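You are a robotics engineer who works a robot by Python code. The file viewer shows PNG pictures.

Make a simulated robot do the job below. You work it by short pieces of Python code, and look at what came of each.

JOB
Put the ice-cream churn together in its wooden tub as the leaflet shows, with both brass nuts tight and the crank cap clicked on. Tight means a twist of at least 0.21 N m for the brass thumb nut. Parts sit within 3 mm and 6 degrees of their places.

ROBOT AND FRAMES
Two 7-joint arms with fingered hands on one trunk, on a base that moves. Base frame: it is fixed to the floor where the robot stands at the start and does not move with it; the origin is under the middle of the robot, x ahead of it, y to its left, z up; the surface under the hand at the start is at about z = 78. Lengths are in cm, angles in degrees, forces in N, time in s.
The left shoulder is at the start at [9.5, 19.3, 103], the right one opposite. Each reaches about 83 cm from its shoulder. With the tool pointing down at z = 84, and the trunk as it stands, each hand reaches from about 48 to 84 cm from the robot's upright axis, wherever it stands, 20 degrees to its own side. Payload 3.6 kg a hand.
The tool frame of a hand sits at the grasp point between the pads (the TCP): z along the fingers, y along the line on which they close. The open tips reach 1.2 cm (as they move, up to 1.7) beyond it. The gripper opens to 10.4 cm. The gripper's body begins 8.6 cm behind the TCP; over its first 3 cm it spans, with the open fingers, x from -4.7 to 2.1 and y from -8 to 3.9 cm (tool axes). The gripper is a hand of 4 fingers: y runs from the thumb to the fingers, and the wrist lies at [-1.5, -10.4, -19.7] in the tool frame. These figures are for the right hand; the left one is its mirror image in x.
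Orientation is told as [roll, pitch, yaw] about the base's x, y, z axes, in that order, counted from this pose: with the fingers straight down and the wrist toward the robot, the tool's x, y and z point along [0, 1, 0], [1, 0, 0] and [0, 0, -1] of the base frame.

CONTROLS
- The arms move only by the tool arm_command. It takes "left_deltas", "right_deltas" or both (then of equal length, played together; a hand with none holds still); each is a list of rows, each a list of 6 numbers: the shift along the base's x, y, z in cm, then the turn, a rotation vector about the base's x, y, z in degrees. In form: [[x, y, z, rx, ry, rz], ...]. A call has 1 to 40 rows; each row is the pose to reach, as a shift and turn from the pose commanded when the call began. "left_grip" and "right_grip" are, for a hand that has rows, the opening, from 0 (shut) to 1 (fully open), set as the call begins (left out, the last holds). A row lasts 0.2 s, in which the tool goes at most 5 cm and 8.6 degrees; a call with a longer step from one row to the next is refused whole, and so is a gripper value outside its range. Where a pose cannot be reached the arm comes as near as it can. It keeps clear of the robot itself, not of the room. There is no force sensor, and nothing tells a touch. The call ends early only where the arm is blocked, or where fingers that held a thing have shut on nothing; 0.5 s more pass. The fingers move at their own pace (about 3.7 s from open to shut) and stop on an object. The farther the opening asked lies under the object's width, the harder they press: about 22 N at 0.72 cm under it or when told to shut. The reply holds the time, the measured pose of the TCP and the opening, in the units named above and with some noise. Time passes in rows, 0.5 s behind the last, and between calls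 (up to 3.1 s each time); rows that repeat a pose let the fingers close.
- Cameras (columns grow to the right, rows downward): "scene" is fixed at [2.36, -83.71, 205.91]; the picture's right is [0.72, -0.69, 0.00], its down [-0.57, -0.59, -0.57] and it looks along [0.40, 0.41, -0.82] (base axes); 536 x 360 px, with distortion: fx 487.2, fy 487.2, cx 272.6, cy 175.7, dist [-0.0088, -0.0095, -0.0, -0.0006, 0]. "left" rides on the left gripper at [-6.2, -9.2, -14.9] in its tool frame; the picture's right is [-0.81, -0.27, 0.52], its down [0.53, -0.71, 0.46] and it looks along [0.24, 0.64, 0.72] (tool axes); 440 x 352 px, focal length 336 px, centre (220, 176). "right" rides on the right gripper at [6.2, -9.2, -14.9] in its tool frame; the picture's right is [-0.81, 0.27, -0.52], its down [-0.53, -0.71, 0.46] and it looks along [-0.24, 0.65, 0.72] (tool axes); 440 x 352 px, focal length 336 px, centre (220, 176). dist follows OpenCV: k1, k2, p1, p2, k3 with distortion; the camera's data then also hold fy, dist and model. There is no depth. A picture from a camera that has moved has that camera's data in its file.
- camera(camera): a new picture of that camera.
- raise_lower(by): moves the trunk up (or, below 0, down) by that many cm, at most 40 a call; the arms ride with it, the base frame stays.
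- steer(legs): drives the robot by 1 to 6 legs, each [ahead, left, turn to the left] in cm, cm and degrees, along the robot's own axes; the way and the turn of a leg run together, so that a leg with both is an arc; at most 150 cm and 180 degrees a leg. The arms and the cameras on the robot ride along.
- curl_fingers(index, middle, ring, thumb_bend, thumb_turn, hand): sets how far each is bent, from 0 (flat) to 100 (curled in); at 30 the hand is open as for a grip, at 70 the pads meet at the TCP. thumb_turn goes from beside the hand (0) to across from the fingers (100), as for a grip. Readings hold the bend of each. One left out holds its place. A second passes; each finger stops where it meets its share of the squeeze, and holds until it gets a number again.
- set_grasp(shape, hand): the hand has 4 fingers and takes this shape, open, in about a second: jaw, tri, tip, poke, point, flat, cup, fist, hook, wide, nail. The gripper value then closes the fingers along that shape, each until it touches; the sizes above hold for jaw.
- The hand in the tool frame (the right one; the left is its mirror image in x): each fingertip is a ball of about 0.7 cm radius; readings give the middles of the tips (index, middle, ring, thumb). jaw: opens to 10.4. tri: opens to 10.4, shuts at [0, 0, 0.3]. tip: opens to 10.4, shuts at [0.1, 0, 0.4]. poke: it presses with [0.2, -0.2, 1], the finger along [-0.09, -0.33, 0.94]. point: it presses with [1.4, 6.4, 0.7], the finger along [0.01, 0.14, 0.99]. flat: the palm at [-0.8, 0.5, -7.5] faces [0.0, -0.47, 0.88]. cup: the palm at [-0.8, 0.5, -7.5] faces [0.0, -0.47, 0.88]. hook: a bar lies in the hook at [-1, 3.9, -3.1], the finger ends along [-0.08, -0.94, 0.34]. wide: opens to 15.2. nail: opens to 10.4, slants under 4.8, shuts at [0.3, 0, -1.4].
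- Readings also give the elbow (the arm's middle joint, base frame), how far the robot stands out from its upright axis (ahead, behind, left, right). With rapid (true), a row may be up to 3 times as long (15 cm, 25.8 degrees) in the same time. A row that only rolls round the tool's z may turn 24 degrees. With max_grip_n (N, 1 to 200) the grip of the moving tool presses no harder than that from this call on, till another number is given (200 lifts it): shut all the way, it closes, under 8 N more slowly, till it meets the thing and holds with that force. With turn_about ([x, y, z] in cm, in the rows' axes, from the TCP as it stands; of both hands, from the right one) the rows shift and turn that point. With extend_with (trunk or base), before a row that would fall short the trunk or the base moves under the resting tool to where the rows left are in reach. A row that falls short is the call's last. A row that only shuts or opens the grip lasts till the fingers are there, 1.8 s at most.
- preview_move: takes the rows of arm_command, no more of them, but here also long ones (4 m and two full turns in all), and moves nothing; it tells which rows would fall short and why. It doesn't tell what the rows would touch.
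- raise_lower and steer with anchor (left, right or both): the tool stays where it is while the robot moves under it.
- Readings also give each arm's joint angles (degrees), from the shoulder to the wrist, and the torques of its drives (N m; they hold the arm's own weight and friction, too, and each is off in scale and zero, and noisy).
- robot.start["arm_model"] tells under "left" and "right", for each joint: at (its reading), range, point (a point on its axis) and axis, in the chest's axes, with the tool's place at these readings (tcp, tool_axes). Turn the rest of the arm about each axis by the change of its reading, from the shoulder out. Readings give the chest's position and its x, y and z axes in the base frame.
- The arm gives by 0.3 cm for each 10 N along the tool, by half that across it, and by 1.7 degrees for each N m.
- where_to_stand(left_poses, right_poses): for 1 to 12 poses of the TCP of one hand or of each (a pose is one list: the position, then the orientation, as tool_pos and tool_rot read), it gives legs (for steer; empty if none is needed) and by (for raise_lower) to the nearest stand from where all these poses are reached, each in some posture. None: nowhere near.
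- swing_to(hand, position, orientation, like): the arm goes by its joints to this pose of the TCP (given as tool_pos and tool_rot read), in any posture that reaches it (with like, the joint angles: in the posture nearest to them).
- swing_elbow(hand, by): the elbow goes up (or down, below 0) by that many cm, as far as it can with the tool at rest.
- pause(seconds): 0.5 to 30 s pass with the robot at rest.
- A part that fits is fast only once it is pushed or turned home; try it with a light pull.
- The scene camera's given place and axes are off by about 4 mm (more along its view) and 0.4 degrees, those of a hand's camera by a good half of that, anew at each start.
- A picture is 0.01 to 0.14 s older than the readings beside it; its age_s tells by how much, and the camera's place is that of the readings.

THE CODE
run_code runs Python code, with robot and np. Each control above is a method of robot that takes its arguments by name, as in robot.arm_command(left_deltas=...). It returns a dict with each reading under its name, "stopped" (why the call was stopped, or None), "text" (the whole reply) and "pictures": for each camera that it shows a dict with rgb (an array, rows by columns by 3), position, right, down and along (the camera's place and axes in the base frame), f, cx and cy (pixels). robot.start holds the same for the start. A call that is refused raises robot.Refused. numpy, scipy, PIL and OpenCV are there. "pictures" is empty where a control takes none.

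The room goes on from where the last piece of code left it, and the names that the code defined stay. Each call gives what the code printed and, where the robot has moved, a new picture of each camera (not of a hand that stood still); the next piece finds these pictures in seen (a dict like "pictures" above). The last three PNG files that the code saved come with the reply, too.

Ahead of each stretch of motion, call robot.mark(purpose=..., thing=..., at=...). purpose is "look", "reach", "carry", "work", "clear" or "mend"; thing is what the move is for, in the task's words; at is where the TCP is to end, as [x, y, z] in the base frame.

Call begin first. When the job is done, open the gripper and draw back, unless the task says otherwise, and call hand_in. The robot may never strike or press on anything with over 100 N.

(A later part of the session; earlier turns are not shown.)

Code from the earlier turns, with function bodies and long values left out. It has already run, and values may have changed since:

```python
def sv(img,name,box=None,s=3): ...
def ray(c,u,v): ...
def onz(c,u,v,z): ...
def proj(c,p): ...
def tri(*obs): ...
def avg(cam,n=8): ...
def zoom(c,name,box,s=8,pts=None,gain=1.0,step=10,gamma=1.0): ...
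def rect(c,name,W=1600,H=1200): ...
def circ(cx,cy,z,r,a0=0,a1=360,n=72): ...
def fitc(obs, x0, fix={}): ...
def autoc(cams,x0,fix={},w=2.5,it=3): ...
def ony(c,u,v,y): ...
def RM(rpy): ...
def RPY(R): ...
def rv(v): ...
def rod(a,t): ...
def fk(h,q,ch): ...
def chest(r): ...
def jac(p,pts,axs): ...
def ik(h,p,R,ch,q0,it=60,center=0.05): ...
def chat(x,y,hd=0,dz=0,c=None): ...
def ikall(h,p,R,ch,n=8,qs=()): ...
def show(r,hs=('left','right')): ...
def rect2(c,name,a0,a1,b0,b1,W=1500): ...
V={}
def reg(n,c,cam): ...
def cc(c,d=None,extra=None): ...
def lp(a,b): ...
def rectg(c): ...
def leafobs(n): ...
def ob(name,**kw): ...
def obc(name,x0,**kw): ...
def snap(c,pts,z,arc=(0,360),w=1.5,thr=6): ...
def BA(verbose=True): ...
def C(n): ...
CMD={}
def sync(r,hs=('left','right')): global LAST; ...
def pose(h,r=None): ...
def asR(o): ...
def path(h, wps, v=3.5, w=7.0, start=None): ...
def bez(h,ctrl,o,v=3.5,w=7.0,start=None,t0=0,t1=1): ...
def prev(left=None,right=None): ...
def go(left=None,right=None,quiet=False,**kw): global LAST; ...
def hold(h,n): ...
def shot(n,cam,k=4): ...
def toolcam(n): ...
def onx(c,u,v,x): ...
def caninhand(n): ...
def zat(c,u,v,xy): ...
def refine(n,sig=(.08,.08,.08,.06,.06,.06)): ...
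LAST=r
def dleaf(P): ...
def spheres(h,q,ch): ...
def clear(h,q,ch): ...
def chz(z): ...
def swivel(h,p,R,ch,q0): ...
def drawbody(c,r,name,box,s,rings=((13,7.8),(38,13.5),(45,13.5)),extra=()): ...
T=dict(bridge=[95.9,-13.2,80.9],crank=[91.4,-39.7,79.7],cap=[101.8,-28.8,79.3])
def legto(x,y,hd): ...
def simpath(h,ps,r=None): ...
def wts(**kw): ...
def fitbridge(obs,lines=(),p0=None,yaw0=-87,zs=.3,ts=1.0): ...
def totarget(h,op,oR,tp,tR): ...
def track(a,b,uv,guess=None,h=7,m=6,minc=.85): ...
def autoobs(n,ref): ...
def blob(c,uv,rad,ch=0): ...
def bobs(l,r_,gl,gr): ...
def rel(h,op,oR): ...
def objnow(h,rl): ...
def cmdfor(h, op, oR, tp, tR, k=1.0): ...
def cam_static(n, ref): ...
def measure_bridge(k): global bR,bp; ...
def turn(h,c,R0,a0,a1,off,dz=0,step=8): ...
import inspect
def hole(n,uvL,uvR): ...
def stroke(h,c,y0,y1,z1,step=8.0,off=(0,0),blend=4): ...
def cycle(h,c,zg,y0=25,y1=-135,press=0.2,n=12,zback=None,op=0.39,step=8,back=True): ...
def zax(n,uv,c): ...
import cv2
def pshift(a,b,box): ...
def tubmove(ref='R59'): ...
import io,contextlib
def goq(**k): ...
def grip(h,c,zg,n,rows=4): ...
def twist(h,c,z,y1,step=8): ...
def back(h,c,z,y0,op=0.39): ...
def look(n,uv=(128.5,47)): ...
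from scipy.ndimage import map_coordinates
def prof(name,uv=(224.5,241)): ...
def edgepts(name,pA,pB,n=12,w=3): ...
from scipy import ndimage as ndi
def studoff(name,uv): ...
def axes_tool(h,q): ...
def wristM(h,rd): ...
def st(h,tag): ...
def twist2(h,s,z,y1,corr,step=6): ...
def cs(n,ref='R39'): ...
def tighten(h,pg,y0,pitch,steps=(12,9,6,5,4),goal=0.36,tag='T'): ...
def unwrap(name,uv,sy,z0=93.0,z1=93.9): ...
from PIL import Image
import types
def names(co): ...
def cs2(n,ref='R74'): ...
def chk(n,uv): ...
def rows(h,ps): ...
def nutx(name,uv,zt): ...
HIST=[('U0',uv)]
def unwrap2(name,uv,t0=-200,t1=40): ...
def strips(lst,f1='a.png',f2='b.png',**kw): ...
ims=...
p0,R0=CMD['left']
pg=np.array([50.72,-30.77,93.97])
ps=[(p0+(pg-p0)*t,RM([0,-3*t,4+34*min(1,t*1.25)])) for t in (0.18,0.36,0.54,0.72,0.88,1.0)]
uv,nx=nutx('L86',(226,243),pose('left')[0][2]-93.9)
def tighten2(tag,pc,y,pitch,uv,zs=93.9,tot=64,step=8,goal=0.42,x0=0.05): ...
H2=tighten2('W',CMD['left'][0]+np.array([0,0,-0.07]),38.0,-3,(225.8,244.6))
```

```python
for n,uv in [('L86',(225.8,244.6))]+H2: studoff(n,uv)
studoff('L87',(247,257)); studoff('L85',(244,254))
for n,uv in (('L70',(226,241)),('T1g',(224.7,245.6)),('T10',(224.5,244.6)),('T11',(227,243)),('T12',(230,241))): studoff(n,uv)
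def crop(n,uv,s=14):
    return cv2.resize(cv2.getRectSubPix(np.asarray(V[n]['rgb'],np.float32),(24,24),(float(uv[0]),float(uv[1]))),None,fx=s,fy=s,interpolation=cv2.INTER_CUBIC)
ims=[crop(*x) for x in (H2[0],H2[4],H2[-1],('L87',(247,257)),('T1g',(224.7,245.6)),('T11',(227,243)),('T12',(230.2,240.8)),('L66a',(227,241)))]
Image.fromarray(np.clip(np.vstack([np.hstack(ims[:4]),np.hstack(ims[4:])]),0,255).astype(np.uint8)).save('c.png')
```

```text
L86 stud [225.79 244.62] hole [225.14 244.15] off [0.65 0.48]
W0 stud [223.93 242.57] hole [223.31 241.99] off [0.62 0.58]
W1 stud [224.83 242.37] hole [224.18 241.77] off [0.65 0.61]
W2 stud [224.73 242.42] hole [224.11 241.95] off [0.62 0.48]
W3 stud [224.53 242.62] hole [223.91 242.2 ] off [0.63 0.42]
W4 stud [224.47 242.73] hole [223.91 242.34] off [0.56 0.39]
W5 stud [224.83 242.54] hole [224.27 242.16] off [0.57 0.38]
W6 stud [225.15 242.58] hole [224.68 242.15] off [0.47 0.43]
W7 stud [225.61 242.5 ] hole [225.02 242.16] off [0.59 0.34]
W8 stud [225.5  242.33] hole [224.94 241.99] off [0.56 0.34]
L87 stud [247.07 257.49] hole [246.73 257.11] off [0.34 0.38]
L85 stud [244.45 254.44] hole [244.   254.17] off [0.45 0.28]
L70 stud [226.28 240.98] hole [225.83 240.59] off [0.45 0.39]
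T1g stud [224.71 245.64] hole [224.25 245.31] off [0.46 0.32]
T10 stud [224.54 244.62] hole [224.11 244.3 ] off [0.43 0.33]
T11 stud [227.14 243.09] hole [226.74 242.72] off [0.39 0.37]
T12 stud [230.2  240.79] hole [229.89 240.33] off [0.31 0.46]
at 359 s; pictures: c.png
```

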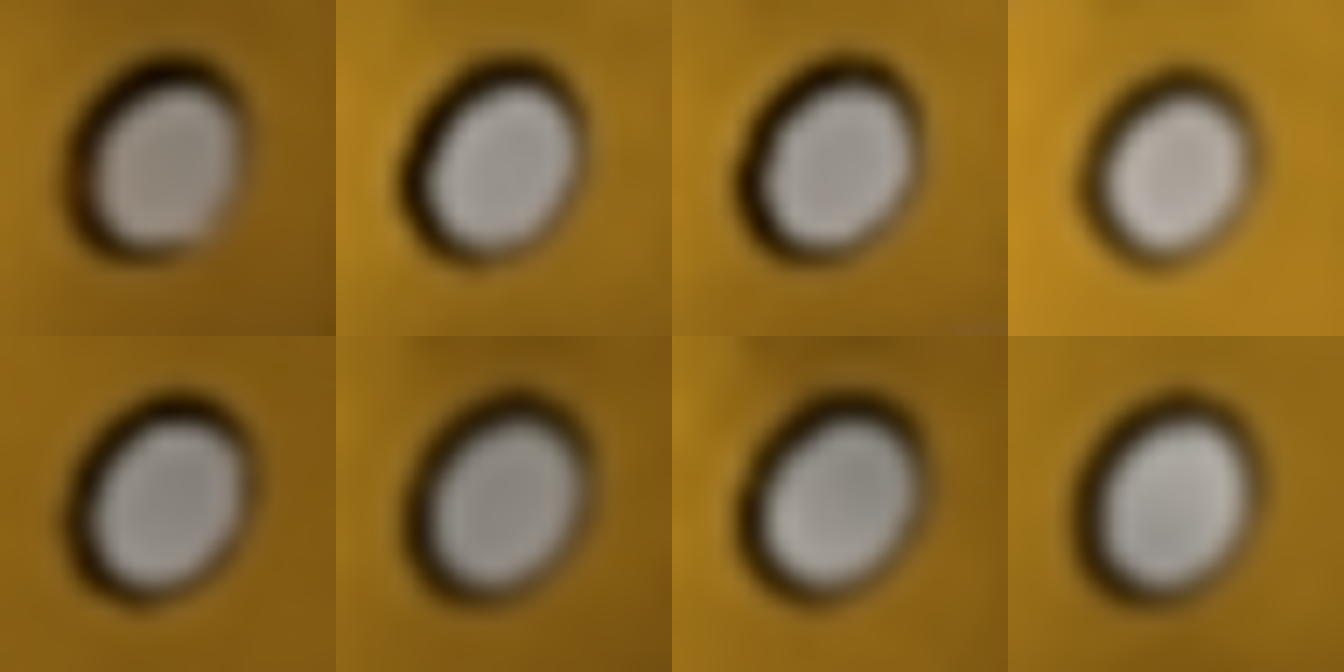

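```python
p0,R0=CMD['left']
pg=np.array([50.68,-30.80,93.92])
ps=[(p0+(pg-p0)*t,RM([0,-3,-26+76*t])) for t in np.linspace(0,1,10)[1:]]
robot.mark(purpose="reach",thing="second brass nut",at=[50.7,-30.8,94.0])
goq(left=ps,left_grip=0.37); st('left','open')
shot('L88','left'); uv,nx=nutx('L88',(225,243),pose('left')[0][2]-93.9); print(uv,nx)
robot.mark(purpose="work",thing="second brass nut",at=[50.7,-30.8,94.0])
H3=tighten2('X',CMD['left'][0],50.0,-3,uv,tot=120,step=10)
shot('L89','left');shot('R89','right')
print('tub',pshift(V['R74'],V['R89'],(20,40,110,125)))
strips([('L88',uv)]+H3,t0=-240,t1=0)
for n,uv in H3: studoff(n,uv)
```

```text
open yaw 50 p [ 50.66 -30.71  93.92] perr [-0.02  0.09  0.  ] yawerr 0.10 M [-0.45 -0.04  0.05] along 0.06 tq [13.7, 0.38, 8.12, -0.81] open 3.92
[223.92 244.71] [ 0.06 -0.1   0.02]
grip yaw 50 p [ 50.66 -30.98  93.98] perr [-0.02 -0.18  0.06] yawerr -0.10 M [-0.52  0.32 -0.19] along 0.02 tq [13.55, 0.46, 8.16, -1.21] open 1.7
    [[-1.06, 1.17, 0.34], [1.05, 1.44, 0.21], [2.48, -0.6, -6.34], [0.03, -1.96, 0.28]]
    nut [222.9 244.9] [ 0.15 -0.04  0.08]
twist yaw 40 p [ 50.62 -31.    93.98] perr [-0.   -0.25  0.06] yawerr 0.10 M [-0.33  0.58 -0.11] along 0.19 tq [13.14, 1.13, 8.11, -0.22] open 1.67
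    [[-1.04, 1.29, 0.42], [1.05, 1.44, 0.21], [2.54, -0.43, -6.5], [-0.25, -2.03, 0.3]]
    nut [223.4 244.3] [ 0.11 -0.03  0.08] lag 0.36
twist yaw 30 p [ 50.61 -30.91  93.84] perr [ 0.02 -0.19 -0.08] yawerr 0.00 M [-0.18  0.91 -0.25] along 0.22 tq [13.19, 1.48, 8.12, -0.12] open 1.67
    [[-1.04, 1.29, 0.42], [1.05, 1.44, 0.21], [2.45, -0.4, -6.48], [-0.25, -2.03, 0.3]]
    nut [223.7 243.9] [ 0.02 -0.1  -0.06] lag 0.27
twist yaw 20 p [ 50.69 -30.91  93.86] perr [ 0.09 -0.18 -0.06] yawerr 0.20 M [-0.18  0.86 -0.24] along 0.20 tq [12.96, 1.38, 8.63, -0.07] open 1.72
    [[-0.9, 1.33, 0.38], [1.02, 1.41, 0.37], [2.45, -0.4, -6.48], [-0.15, -2.1, 0.18]]
    nut [223.  244.1] [ 0.07 -0.08 -0.04] lag 0.22
twist yaw 10 p [ 50.66 -30.95  93.88] perr [ 0.06 -0.23 -0.04] yawerr 0.20 M [-0.12  0.86 -0.2 ] along 0.23 tq [13.31, 2.07, 8.7, -0.31] open 1.72
    [[-0.9, 1.33, 0.38], [0.99, 1.52, 0.35], [2.45, -0.4, -6.48], [-0.15, -2.1, 0.18]]
    nut [222.5 244.2] [ 0.11 -0.05 -0.02] lag 0.26
twist yaw 0 p [ 50.56 -30.99  93.85] perr [-0.03 -0.32 -0.07] yawerr -0.20 M [ 0.1   1.12 -0.28] along 0.27 tq [13.49, 1.56, 8.95, -0.89] open 1.7
    [[-0.9, 1.33, 0.38], [0.99, 1.52, 0.35], [2.45, -0.4, -6.48], [-0.18, -1.87, 0.27]]
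    nut [222.8 243.2] [ 0.06 -0.03 -0.05] lag 0.24
twist yaw -10 p [ 50.47 -31.01  93.91] perr [-0.12 -0.35 -0.01] yawerr 0.30 M [ 0.32  1.02 -0.14] along 0.33 tq [13.79, 2.24, 8.8, -0.3] open 1.68
    [[-0.79, 1.37, 0.28], [0.99, 1.52, 0.35], [2.45, -0.4, -6.48], [-0.12, -1.82, 0.33]]
    nut [223.1 243. ] [0.07 0.01 0.01] lag 0.19
twist yaw -20 p [ 50.48 -30.85  93.9 ] perr [-0.11 -0.21 -0.02] yawerr 0.30 M [0.05 0.47 0.16] along 0.36 tq [12.83, 0.97, 9.65, -0.26] open 1.62
    [[-0.84, 1.53, 0.55], [1.04, 1.41, 0.38], [2.45, -0.4, -6.48], [0.19, -1.88, 0.29]]
    nut [226.  241.6] [-0.12 -0.02  0.  ] lag -0.31
open yaw -20 p [ 50.37 -30.46  96.68] perr [-0.22  0.18  0.26] yawerr 0.10 M [-0.46 -0.11 -0.04] along -0.06 tq [12.95, -0.05, 10.21, -2.09] open 4.38
tub (array([-0.54,  0.28]), 0.8836480018238962)
X0 stud [222.87 244.91] hole [222.34 244.7 ] off [0.52 0.22]
X1 stud [223.41 244.33] hole [222.94 243.99] off [0.47 0.33]
X2 stud [223.65 243.85] hole [223.2  243.46] off [0.46 0.39]
X3 stud [223.02 244.08] hole [222.66 243.67] off [0.36 0.41]
X4 stud [222.48 244.16] hole [222.06 243.82] off [0.42 0.34]
X5 stud [222.81 243.23] hole [222.45 242.88] off [0.36 0.35]
X6 stud [223.11 242.96] hole [222.75 242.63] off [0.37 0.33]
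X7 stud [226.04 241.64] hole [225.62 241.26] off [0.42 0.39]
at 371 s; pictures: scene, left, a.png, b.png
```

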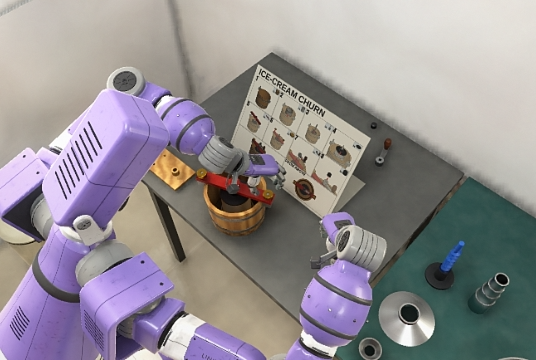

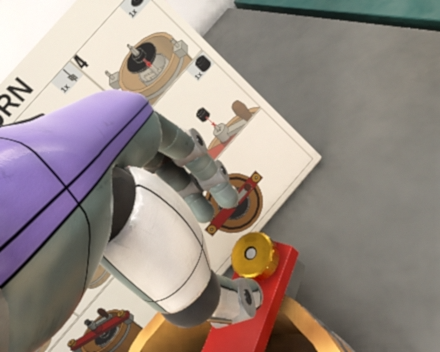

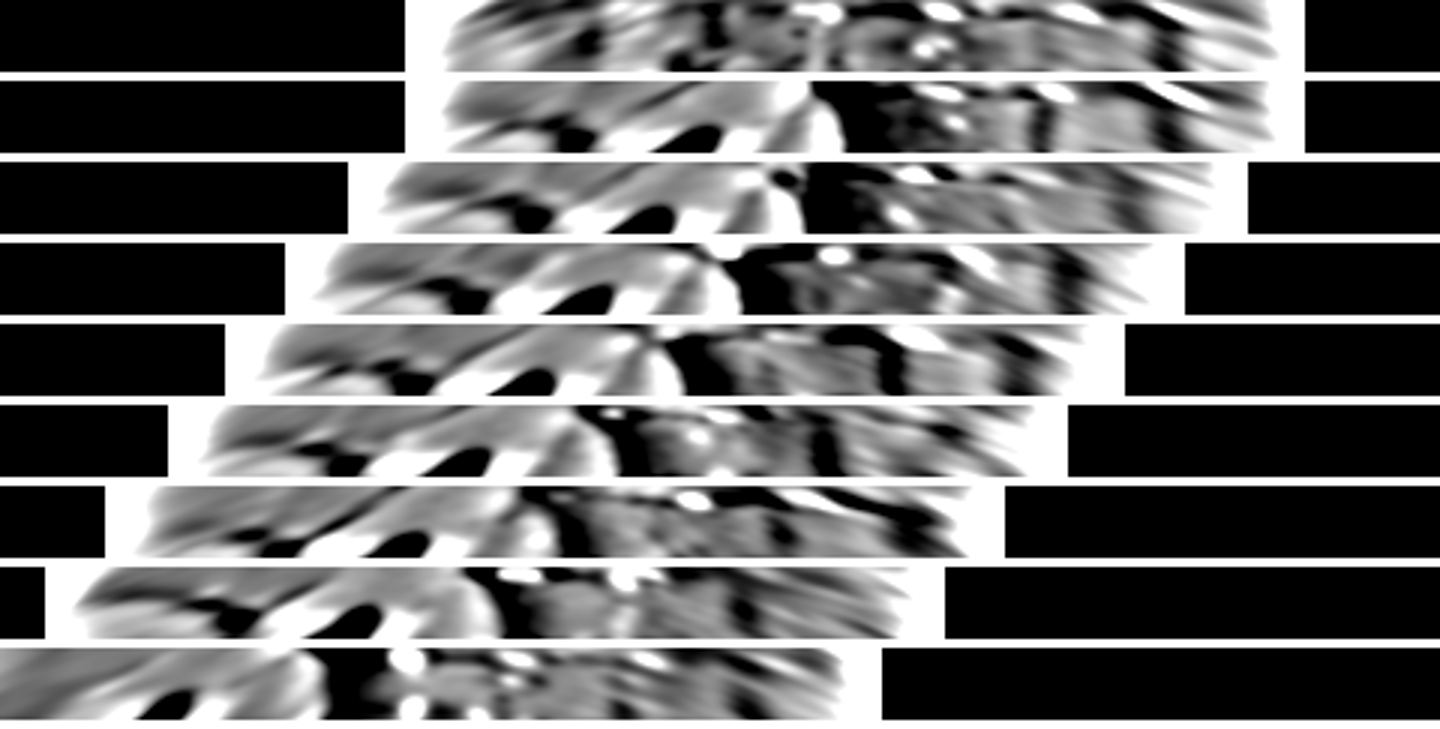

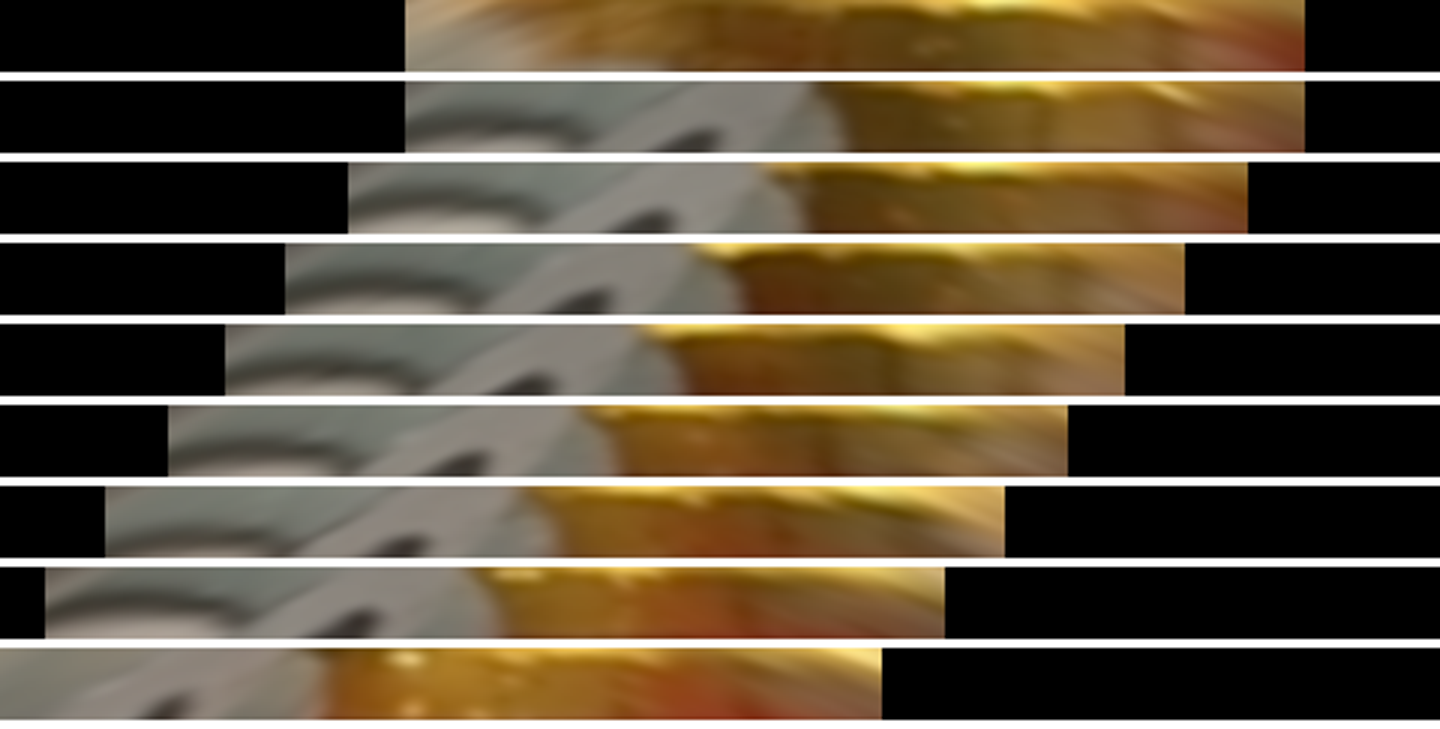

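```python
p0,R0=CMD['left']
sL=np.array([41.96,-12.67,93.92])
Rg=RM([0,-3,45]); pt=np.array([sL[0]+0.2,sL[1]+0.0,96.1])
ps=bez('left',[p0+np.array([0,0,5]),np.array([46.2,-21.7,104.5]),pt+np.array([0,0,6]),pt],Rg,v=3.0,t0=0.05,t1=0.9)
print(np.array([np.r_[p,RPY(R)[2]] for p,R in ps]).round(1))
pv=prev(left=ps+[(pt-np.array([0,0,2.1]),RM([0,-3,y])) for y in (45,30,15,0,-15)]); print(pv.split('\n')[0])
robot.mark(purpose="mend",thing="first brass nut",at=[42.1,-12.65,94.0])
goq(left=ps); st('left','open')
shot('L90','left'); uv,nx=nutx('L90',(243,256),pose('left')[0][2]-93.92); print(uv,nx,onz(C('L90'),*uv,93.92))
zoom(V['L90'],'a.png',(200,205,290,300),9,gamma=0.8,pts=[uv])
```

```text
[[ 50.5 -30.4  97.8 -19.6]
 [ 49.9 -29.2  99.5 -12.9]
 [ 49.1 -27.5 100.7  -6.2]
 [ 48.2 -25.6 101.5   0.5]
 [ 47.2 -23.6 101.9   7.3]
 [ 46.3 -21.6 102.1  14. ]
 [ 45.4 -19.6 102.   20.7]
 [ 44.4 -17.6 101.6  27.4]
 [ 43.6 -15.8 100.8  34.1]
 [ 42.8 -14.1  99.6  40.8]
 [ 42.3 -12.9  97.5  45. ]
 [ 42.2 -12.7  96.1  45. ]]
every row is in reach
open yaw 45 p [ 41.91 -12.74  96.22] perr [-0.25 -0.07  0.12] yawerr -0.10 M [-0.43  0.1  -0.02] along 0.05 tq [11.61, -0.35, 8.13, -2.37] open 4.38
[244.84 255.37] [-0.04 -0.08  2.3 ] [ 42.14 -12.61  93.92]
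at 374 s; pictures: scene, left, a.png
```

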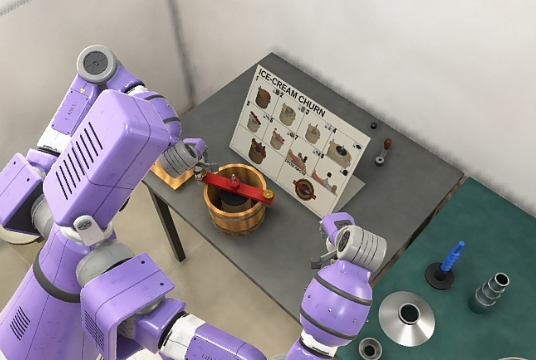

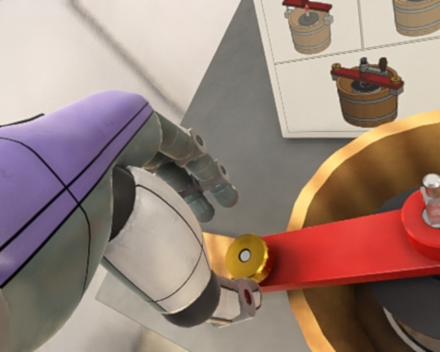

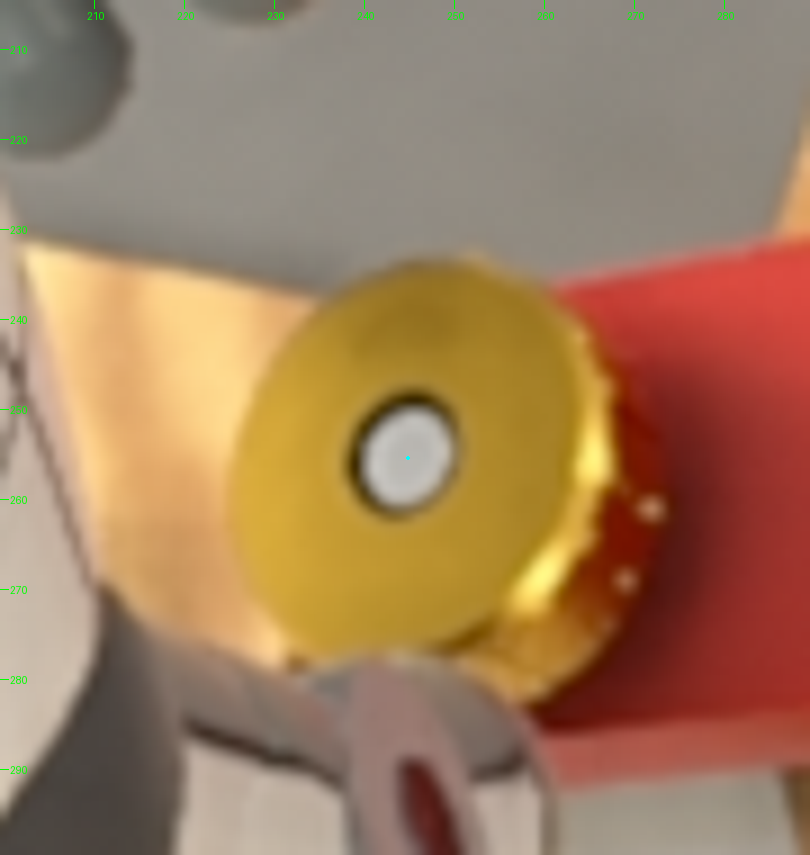

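```python
p0,R0=CMD['left']
pg=np.array([p0[0]+0.1,p0[1]-0.05,93.93])
goq(left=path('left',[(pg,None,0.6)]),left_grip=0.37); st('left','open')
shot('L91','left'); uv,nx=nutx('L91',(225,243),pose('left')[0][2]-93.92); print(uv,nx)
R=RM([0,0,45]); pc=pg+np.clip(nx[0]-0.1,-0.2,0.2)*R[:,0]+np.clip(nx[1]+0.03,-0.2,0.2)*R[:,1]
robot.mark(purpose="work",thing="first brass nut",at=[42.2,-12.7,94.0])
H4=tighten2('Y',pc,45.0,-3,uv,zs=93.92,tot=80,step=8,x0=0.08)
shot('L92','left');shot('R92','right')
print('tub',pshift(V['R74'],V['R92'],(20,40,110,125)))
strips([('L91',uv)]+H4,t0=-240,t1=0)
for n,uv in H4: studoff(n,uv)
```

```text
open yaw 45 p [ 42.09 -12.77  93.92] perr [-0.17 -0.05 -0.01] yawerr -0.10 M [-0.46 -0.03 -0.08] along -0.05 tq [11.03, 0.44, 7.73, -1.55] open 3.78
[222.26 243.84] [ 0.13 -0.01 -0.  ]
grip yaw 45 p [ 42.13 -12.72  93.99] perr [-0.12 -0.03  0.06] yawerr -0.10 M [-0.56  0.08 -0.11] along -0.02 tq [11.51, 0.38, 7.95, -1.97] open 2.01
    [[-0.81, 1.33, 0.35], [0.87, 1.48, 0.39], [2.48, -0.59, -6.5], [0.07, -1.95, 0.36]]
    nut [222.6 245.2] [ 0.16 -0.05  0.07]
twist yaw 37 p [ 42.05 -12.79  93.94] perr [-0.15 -0.15  0.01] yawerr 0.20 M [-0.48  0.28 -0.09] along 0.09 tq [10.73, -0.32, 7.62, -1.29] open 1.98
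    [[-0.77, 1.4, 0.39], [1.07, 1.49, 0.27], [2.52, -0.41, -6.53], [-0.2, -1.88, 0.14]]
    nut [223.5 243.6] [ 0.06 -0.03  0.02] lag 0.26
twist yaw 29 p [ 42.08 -12.81  93.94] perr [-0.13 -0.16  0.01] yawerr 0.10 M [-0.77  0.56 -0.06] along 0.26 tq [11.41, 0.64, 6.19, -1.61] open 1.82
    [[-0.83, 1.37, 0.4], [0.95, 1.51, 0.26], [2.52, -0.41, -6.53], [-0.36, -1.94, 0.18]]
    nut [223.4 244. ] [ 0.08 -0.05  0.02] lag 0.44
twist yaw 21 p [ 42.13 -12.89  93.95] perr [-0.08 -0.23  0.02] yawerr 0.50 M [-0.73  0.69  0.03] along 0.40 tq [10.69, 0.44, 6.32, -1.5] open 1.81
    [[-0.94, 1.3, 0.43], [0.95, 1.51, 0.26], [2.52, -0.41, -6.53], [-0.36, -1.94, 0.18]]
    nut [222.1 245.1] [ 0.17 -0.06  0.03] lag 0.53
twist yaw 13 p [ 42.03 -12.65  93.86] perr [-0.16 -0.06 -0.07] yawerr 0.20 M [-0.36 -0.01  0.14] along 0.15 tq [10.58, -0.96, 7.77, -0.97] open 1.74
    [[-0.95, 1.43, 0.4], [0.88, 1.3, 0.28], [2.52, -0.41, -6.53], [1.04, -1.67, 0.14]]
    nut [226.1 242.4] [-0.14 -0.1  -0.06] lag -1.18
open yaw 13 p [ 42.09 -12.45  96.49] perr [-0.1   0.14  0.06] yawerr -0.10 M [-0.37  0.04 -0.15] along -0.09 tq [10.36, -1.27, 8.12, -2.24] open 4.45
tub (array([0.04, 0.02]), 0.9287770483228895)
Y0 stud [222.56 245.16] hole [222.21 245.08] off [0.35 0.09]
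Y1 stud [223.49 243.57] hole [223.14 243.39] off [0.36 0.19]
Y2 stud [223.37 244.02] hole [223.03 243.78] off [0.34 0.24]
Y3 stud [222.14 245.1 ] hole [221.79 244.88] off [0.35 0.23]
Y4 stud [226.08 242.44] hole [225.79 241.93] off [0.29 0.5 ]
at 383 s; pictures: scene, left, a.png, b.png
```

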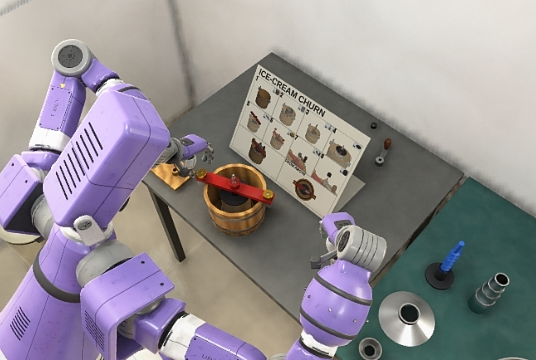

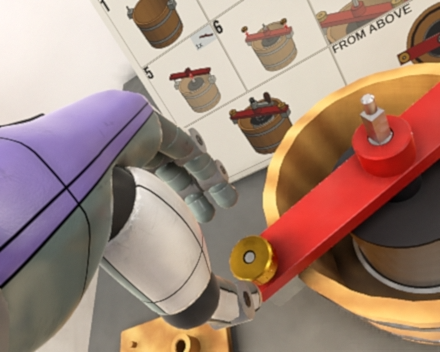

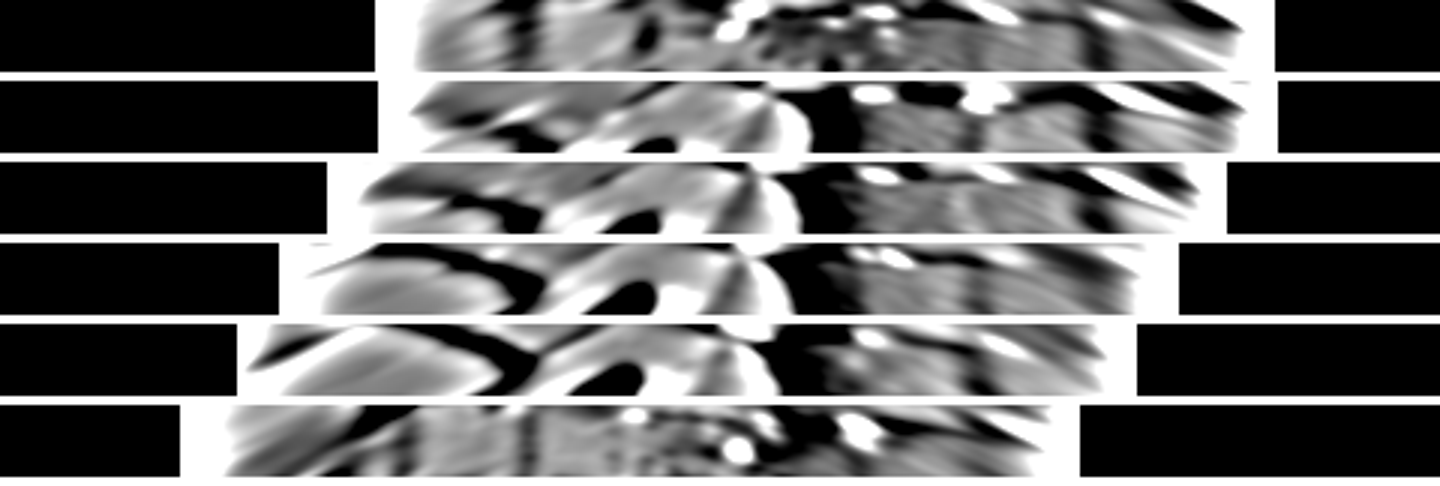

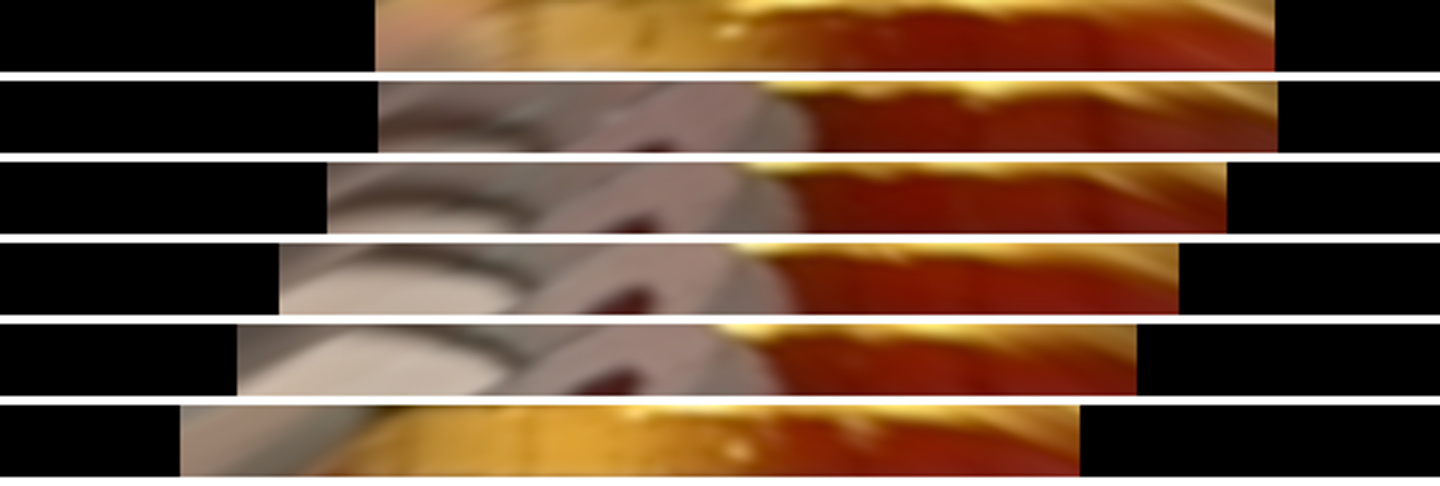

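```python
lastb=None
for n,v in V.items():
    rd=v.get('read')
    if rd and 'robot x, y, heading' in rd:
        b=tuple(np.round(rd['robot x, y, heading']))+(round(rd['chest position'][2]),)
        if b!=lastb: print(n,rd['robot x, y, heading'],rd['chest position'],rd['chest axes'][0],rd['left_tool_pos'],rd['right_tool_pos'],rd['stands out']); lastb=b
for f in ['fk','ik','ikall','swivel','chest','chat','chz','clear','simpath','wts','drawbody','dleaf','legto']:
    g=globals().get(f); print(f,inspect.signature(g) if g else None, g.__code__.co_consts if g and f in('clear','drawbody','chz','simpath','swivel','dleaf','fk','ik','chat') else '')
print(T)
shot('S92','scene'); sv(V['S92']['rgb'],'a.png'); sv(V['S32']['rgb'],'b.png'); sv(V['S0']['rgb'],'c.png')
```

```text
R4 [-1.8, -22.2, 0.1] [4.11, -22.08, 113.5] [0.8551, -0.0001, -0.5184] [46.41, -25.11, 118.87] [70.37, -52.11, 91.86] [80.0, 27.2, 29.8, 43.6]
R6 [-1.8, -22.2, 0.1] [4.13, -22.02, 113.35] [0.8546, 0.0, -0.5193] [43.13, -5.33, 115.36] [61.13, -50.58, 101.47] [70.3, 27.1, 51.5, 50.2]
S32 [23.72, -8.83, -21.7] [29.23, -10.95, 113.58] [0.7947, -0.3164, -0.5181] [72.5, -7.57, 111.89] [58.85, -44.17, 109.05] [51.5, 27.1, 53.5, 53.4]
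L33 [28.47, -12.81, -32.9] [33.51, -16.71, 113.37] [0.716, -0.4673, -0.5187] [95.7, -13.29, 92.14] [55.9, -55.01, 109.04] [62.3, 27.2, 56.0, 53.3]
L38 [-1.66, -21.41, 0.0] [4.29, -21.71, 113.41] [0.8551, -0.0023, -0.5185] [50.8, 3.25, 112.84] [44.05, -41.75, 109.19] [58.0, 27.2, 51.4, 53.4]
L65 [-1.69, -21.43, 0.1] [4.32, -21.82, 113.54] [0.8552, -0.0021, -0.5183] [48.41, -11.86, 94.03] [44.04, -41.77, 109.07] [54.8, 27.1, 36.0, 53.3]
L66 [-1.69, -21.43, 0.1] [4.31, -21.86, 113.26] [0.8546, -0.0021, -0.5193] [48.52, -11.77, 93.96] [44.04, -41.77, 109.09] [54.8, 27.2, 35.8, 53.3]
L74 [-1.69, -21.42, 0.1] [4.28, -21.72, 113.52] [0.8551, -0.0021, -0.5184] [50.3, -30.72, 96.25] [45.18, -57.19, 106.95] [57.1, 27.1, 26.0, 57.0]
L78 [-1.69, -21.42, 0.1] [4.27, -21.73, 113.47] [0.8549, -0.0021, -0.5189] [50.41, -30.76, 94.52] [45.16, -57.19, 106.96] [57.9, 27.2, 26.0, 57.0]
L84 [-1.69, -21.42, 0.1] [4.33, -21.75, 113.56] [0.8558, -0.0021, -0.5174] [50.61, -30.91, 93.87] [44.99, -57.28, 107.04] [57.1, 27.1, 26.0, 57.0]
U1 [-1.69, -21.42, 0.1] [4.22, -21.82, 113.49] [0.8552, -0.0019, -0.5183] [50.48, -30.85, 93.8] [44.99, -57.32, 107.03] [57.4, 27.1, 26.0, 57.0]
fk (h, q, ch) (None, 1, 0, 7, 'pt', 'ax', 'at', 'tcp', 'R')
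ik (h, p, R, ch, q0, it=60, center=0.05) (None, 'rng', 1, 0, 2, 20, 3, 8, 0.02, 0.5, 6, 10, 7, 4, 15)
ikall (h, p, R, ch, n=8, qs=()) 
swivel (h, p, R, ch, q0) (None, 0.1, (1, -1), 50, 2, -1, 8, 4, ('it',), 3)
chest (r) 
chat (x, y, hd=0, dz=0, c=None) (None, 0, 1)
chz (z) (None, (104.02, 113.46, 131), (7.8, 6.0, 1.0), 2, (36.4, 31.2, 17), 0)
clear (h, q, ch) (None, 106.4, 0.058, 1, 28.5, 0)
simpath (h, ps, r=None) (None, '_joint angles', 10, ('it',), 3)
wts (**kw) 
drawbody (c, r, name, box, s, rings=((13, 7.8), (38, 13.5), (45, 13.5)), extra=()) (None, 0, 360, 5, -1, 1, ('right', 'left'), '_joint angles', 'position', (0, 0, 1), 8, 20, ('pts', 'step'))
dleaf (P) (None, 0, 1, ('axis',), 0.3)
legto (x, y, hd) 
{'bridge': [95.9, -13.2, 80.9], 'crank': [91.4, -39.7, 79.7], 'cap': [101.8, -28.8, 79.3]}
at 383 s; pictures: a.png, b.png, c.png
```

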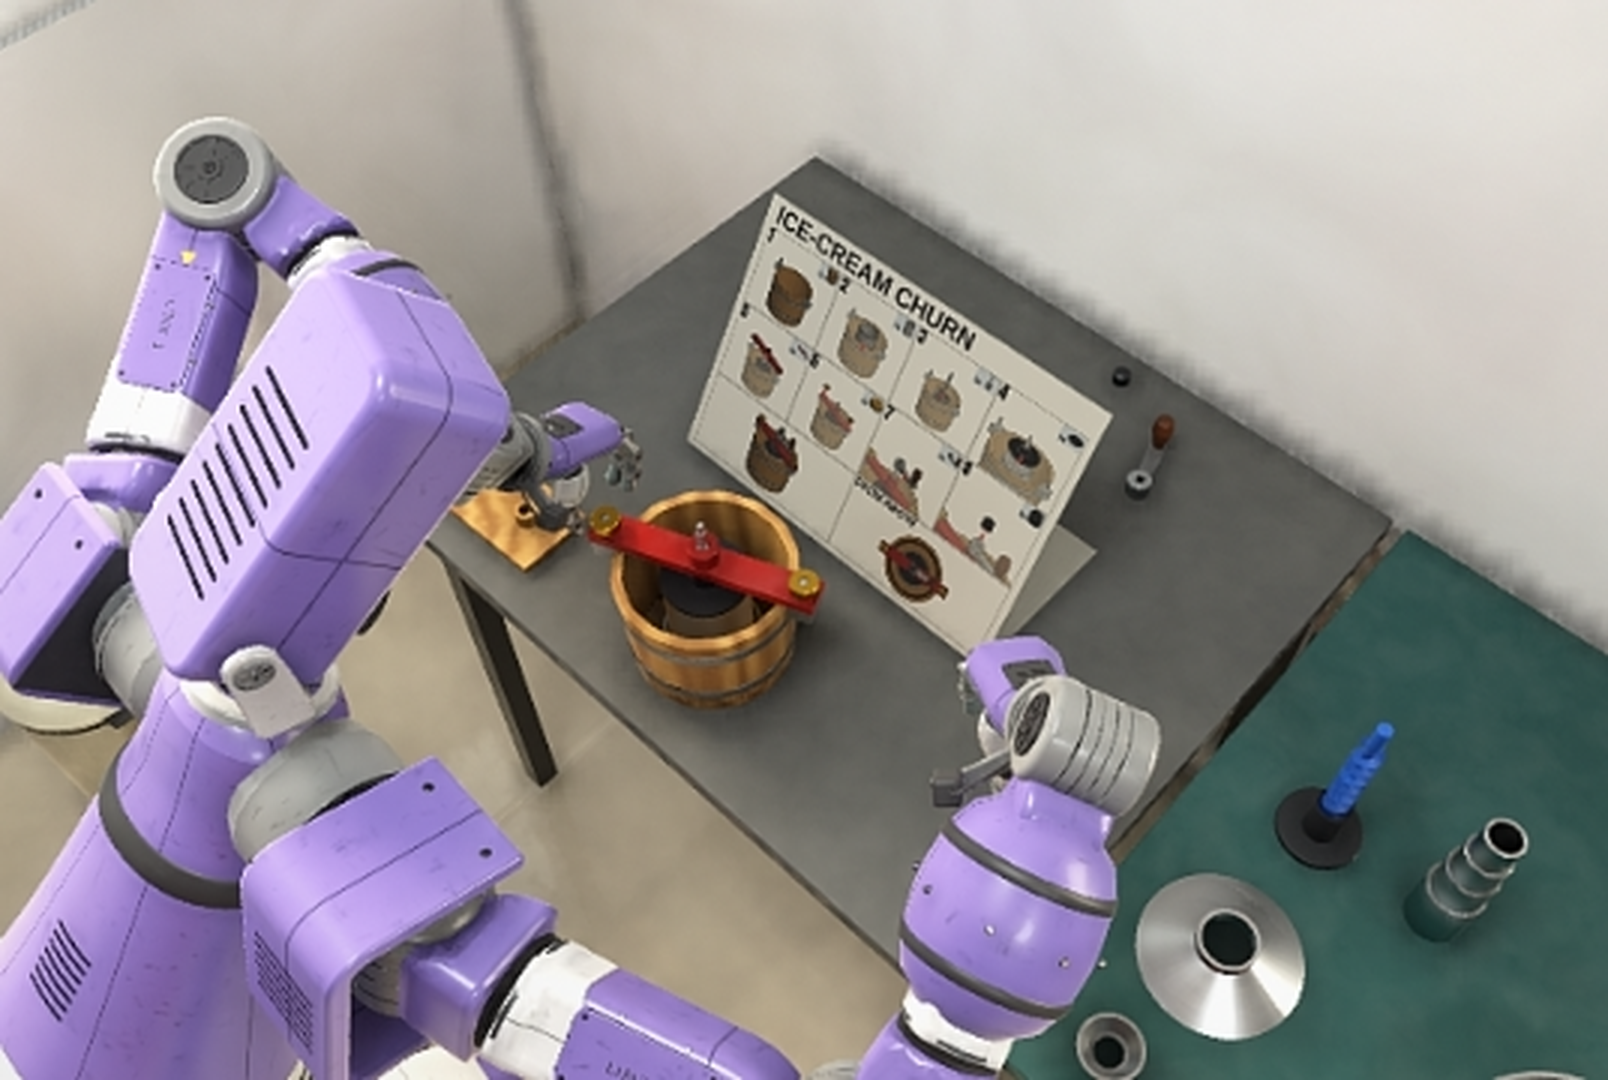

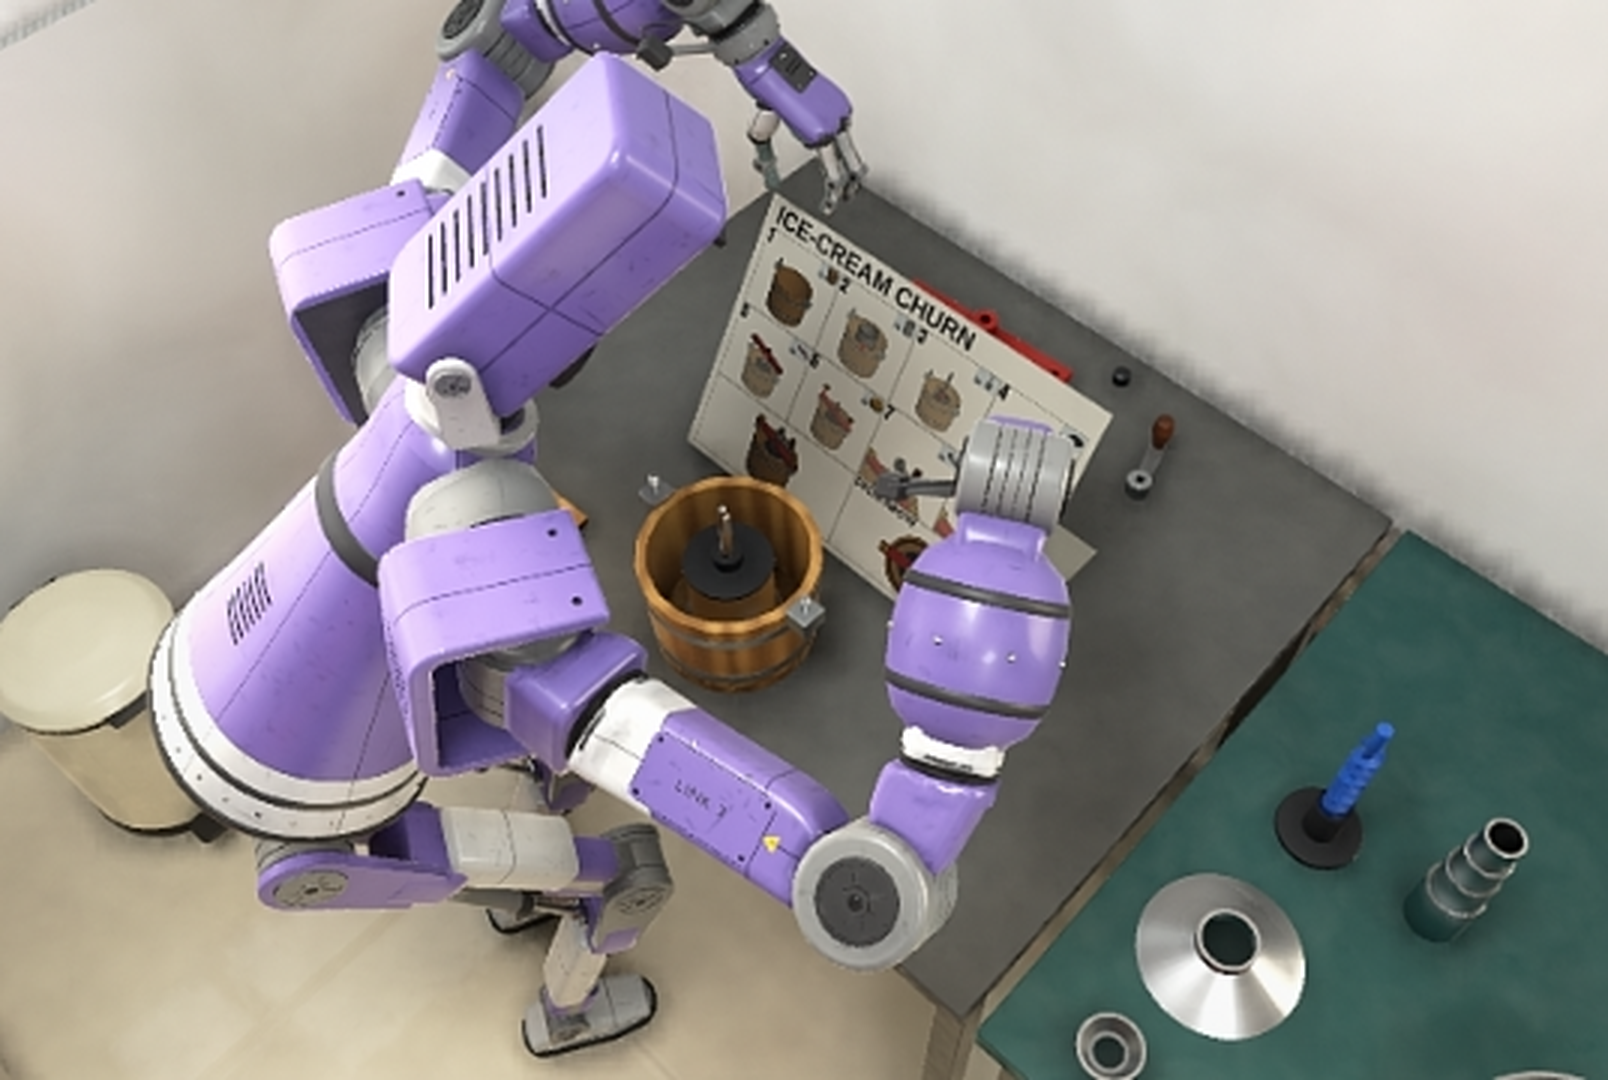

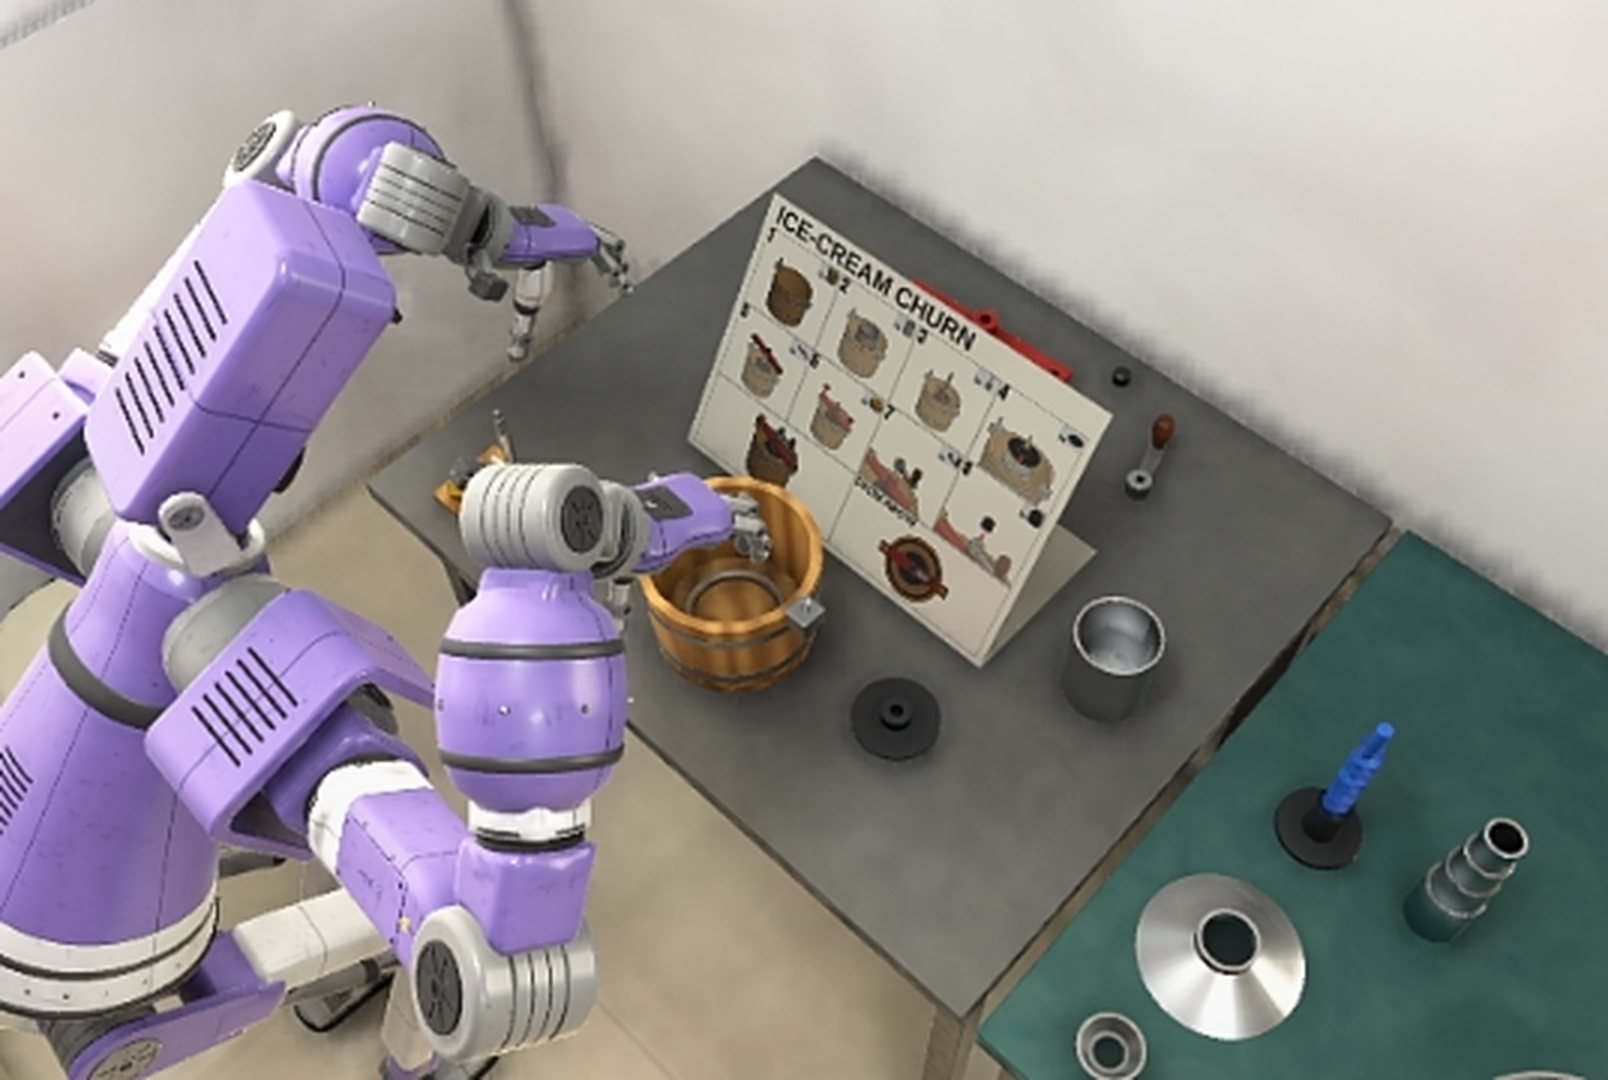

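```python
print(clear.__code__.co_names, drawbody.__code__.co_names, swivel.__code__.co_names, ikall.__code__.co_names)
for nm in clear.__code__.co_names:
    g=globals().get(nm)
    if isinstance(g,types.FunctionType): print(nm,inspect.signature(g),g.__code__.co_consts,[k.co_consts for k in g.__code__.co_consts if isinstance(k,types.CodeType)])
q0=np.array(LAST['right_joint angles']); ch=chat(29,-28,30,c=chz(113.4)); print(ch)
o=ik('right',np.array([91.3,-39.7,79.6]),RM([0,0,70]),ch,q0); print(o)
print([np.round(x,1) for x in fk('right',o[0],ch)])
print(clear('right',o[0],ch))
cS=C('S0')
for uv in ((372/3,486/3),(963/3,1013/3),(1390/3,522/3),(816/3,158/3)): print(onz(cS,uv[0]-0.33,uv[1]-0.33,78.05))
# ring knuckle
c=C('R57'); pT,RT=pose('left',V['R57']['read'])
for uv in ((151.5,56),(140,47)):
    a=np.array(c['position']); d=onz(c,*uv,90)-a
    at=RT.T@(a-pT); dt=RT.T@d
    print([ (at+dt*(x-at[0])/dt[0]).round(1) for x in (2.0,2.9,3.8)])
```

```text
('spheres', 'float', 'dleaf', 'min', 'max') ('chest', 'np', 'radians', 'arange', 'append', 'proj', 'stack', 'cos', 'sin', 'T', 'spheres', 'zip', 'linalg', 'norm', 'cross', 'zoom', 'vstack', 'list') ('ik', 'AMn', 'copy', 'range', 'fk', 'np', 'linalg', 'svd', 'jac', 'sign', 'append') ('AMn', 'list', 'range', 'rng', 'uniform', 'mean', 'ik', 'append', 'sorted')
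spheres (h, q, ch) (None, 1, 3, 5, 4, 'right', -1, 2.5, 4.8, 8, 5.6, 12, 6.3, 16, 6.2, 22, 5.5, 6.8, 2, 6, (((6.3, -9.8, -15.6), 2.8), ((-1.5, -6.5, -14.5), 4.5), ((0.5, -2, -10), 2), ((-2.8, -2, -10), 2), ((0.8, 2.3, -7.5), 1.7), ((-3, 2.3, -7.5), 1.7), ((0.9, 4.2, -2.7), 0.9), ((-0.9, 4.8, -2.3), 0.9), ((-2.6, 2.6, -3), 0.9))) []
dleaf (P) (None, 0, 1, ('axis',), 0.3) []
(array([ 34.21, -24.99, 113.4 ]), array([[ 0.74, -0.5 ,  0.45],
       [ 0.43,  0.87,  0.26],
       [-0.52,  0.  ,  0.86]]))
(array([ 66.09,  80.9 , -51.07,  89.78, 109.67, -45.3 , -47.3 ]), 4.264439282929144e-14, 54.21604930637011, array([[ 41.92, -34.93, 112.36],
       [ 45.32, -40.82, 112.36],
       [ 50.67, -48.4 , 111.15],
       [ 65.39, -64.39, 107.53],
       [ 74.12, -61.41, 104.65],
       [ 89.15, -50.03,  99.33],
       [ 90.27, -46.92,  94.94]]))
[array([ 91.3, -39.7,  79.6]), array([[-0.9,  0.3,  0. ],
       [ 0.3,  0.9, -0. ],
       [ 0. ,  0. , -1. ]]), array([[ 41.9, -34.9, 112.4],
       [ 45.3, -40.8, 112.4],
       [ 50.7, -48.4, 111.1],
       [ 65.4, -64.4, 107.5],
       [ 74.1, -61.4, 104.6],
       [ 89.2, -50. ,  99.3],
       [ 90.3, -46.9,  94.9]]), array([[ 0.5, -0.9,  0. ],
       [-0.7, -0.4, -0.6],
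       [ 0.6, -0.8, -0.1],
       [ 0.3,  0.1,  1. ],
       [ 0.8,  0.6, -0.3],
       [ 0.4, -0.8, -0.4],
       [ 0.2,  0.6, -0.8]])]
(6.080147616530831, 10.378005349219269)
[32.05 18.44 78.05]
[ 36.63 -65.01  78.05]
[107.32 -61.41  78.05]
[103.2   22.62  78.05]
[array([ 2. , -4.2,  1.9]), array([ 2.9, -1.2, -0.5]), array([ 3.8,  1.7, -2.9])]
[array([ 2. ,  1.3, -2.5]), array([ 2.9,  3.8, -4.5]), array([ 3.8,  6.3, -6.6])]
at 383 s; pictures: none, as the robot has not moved
```

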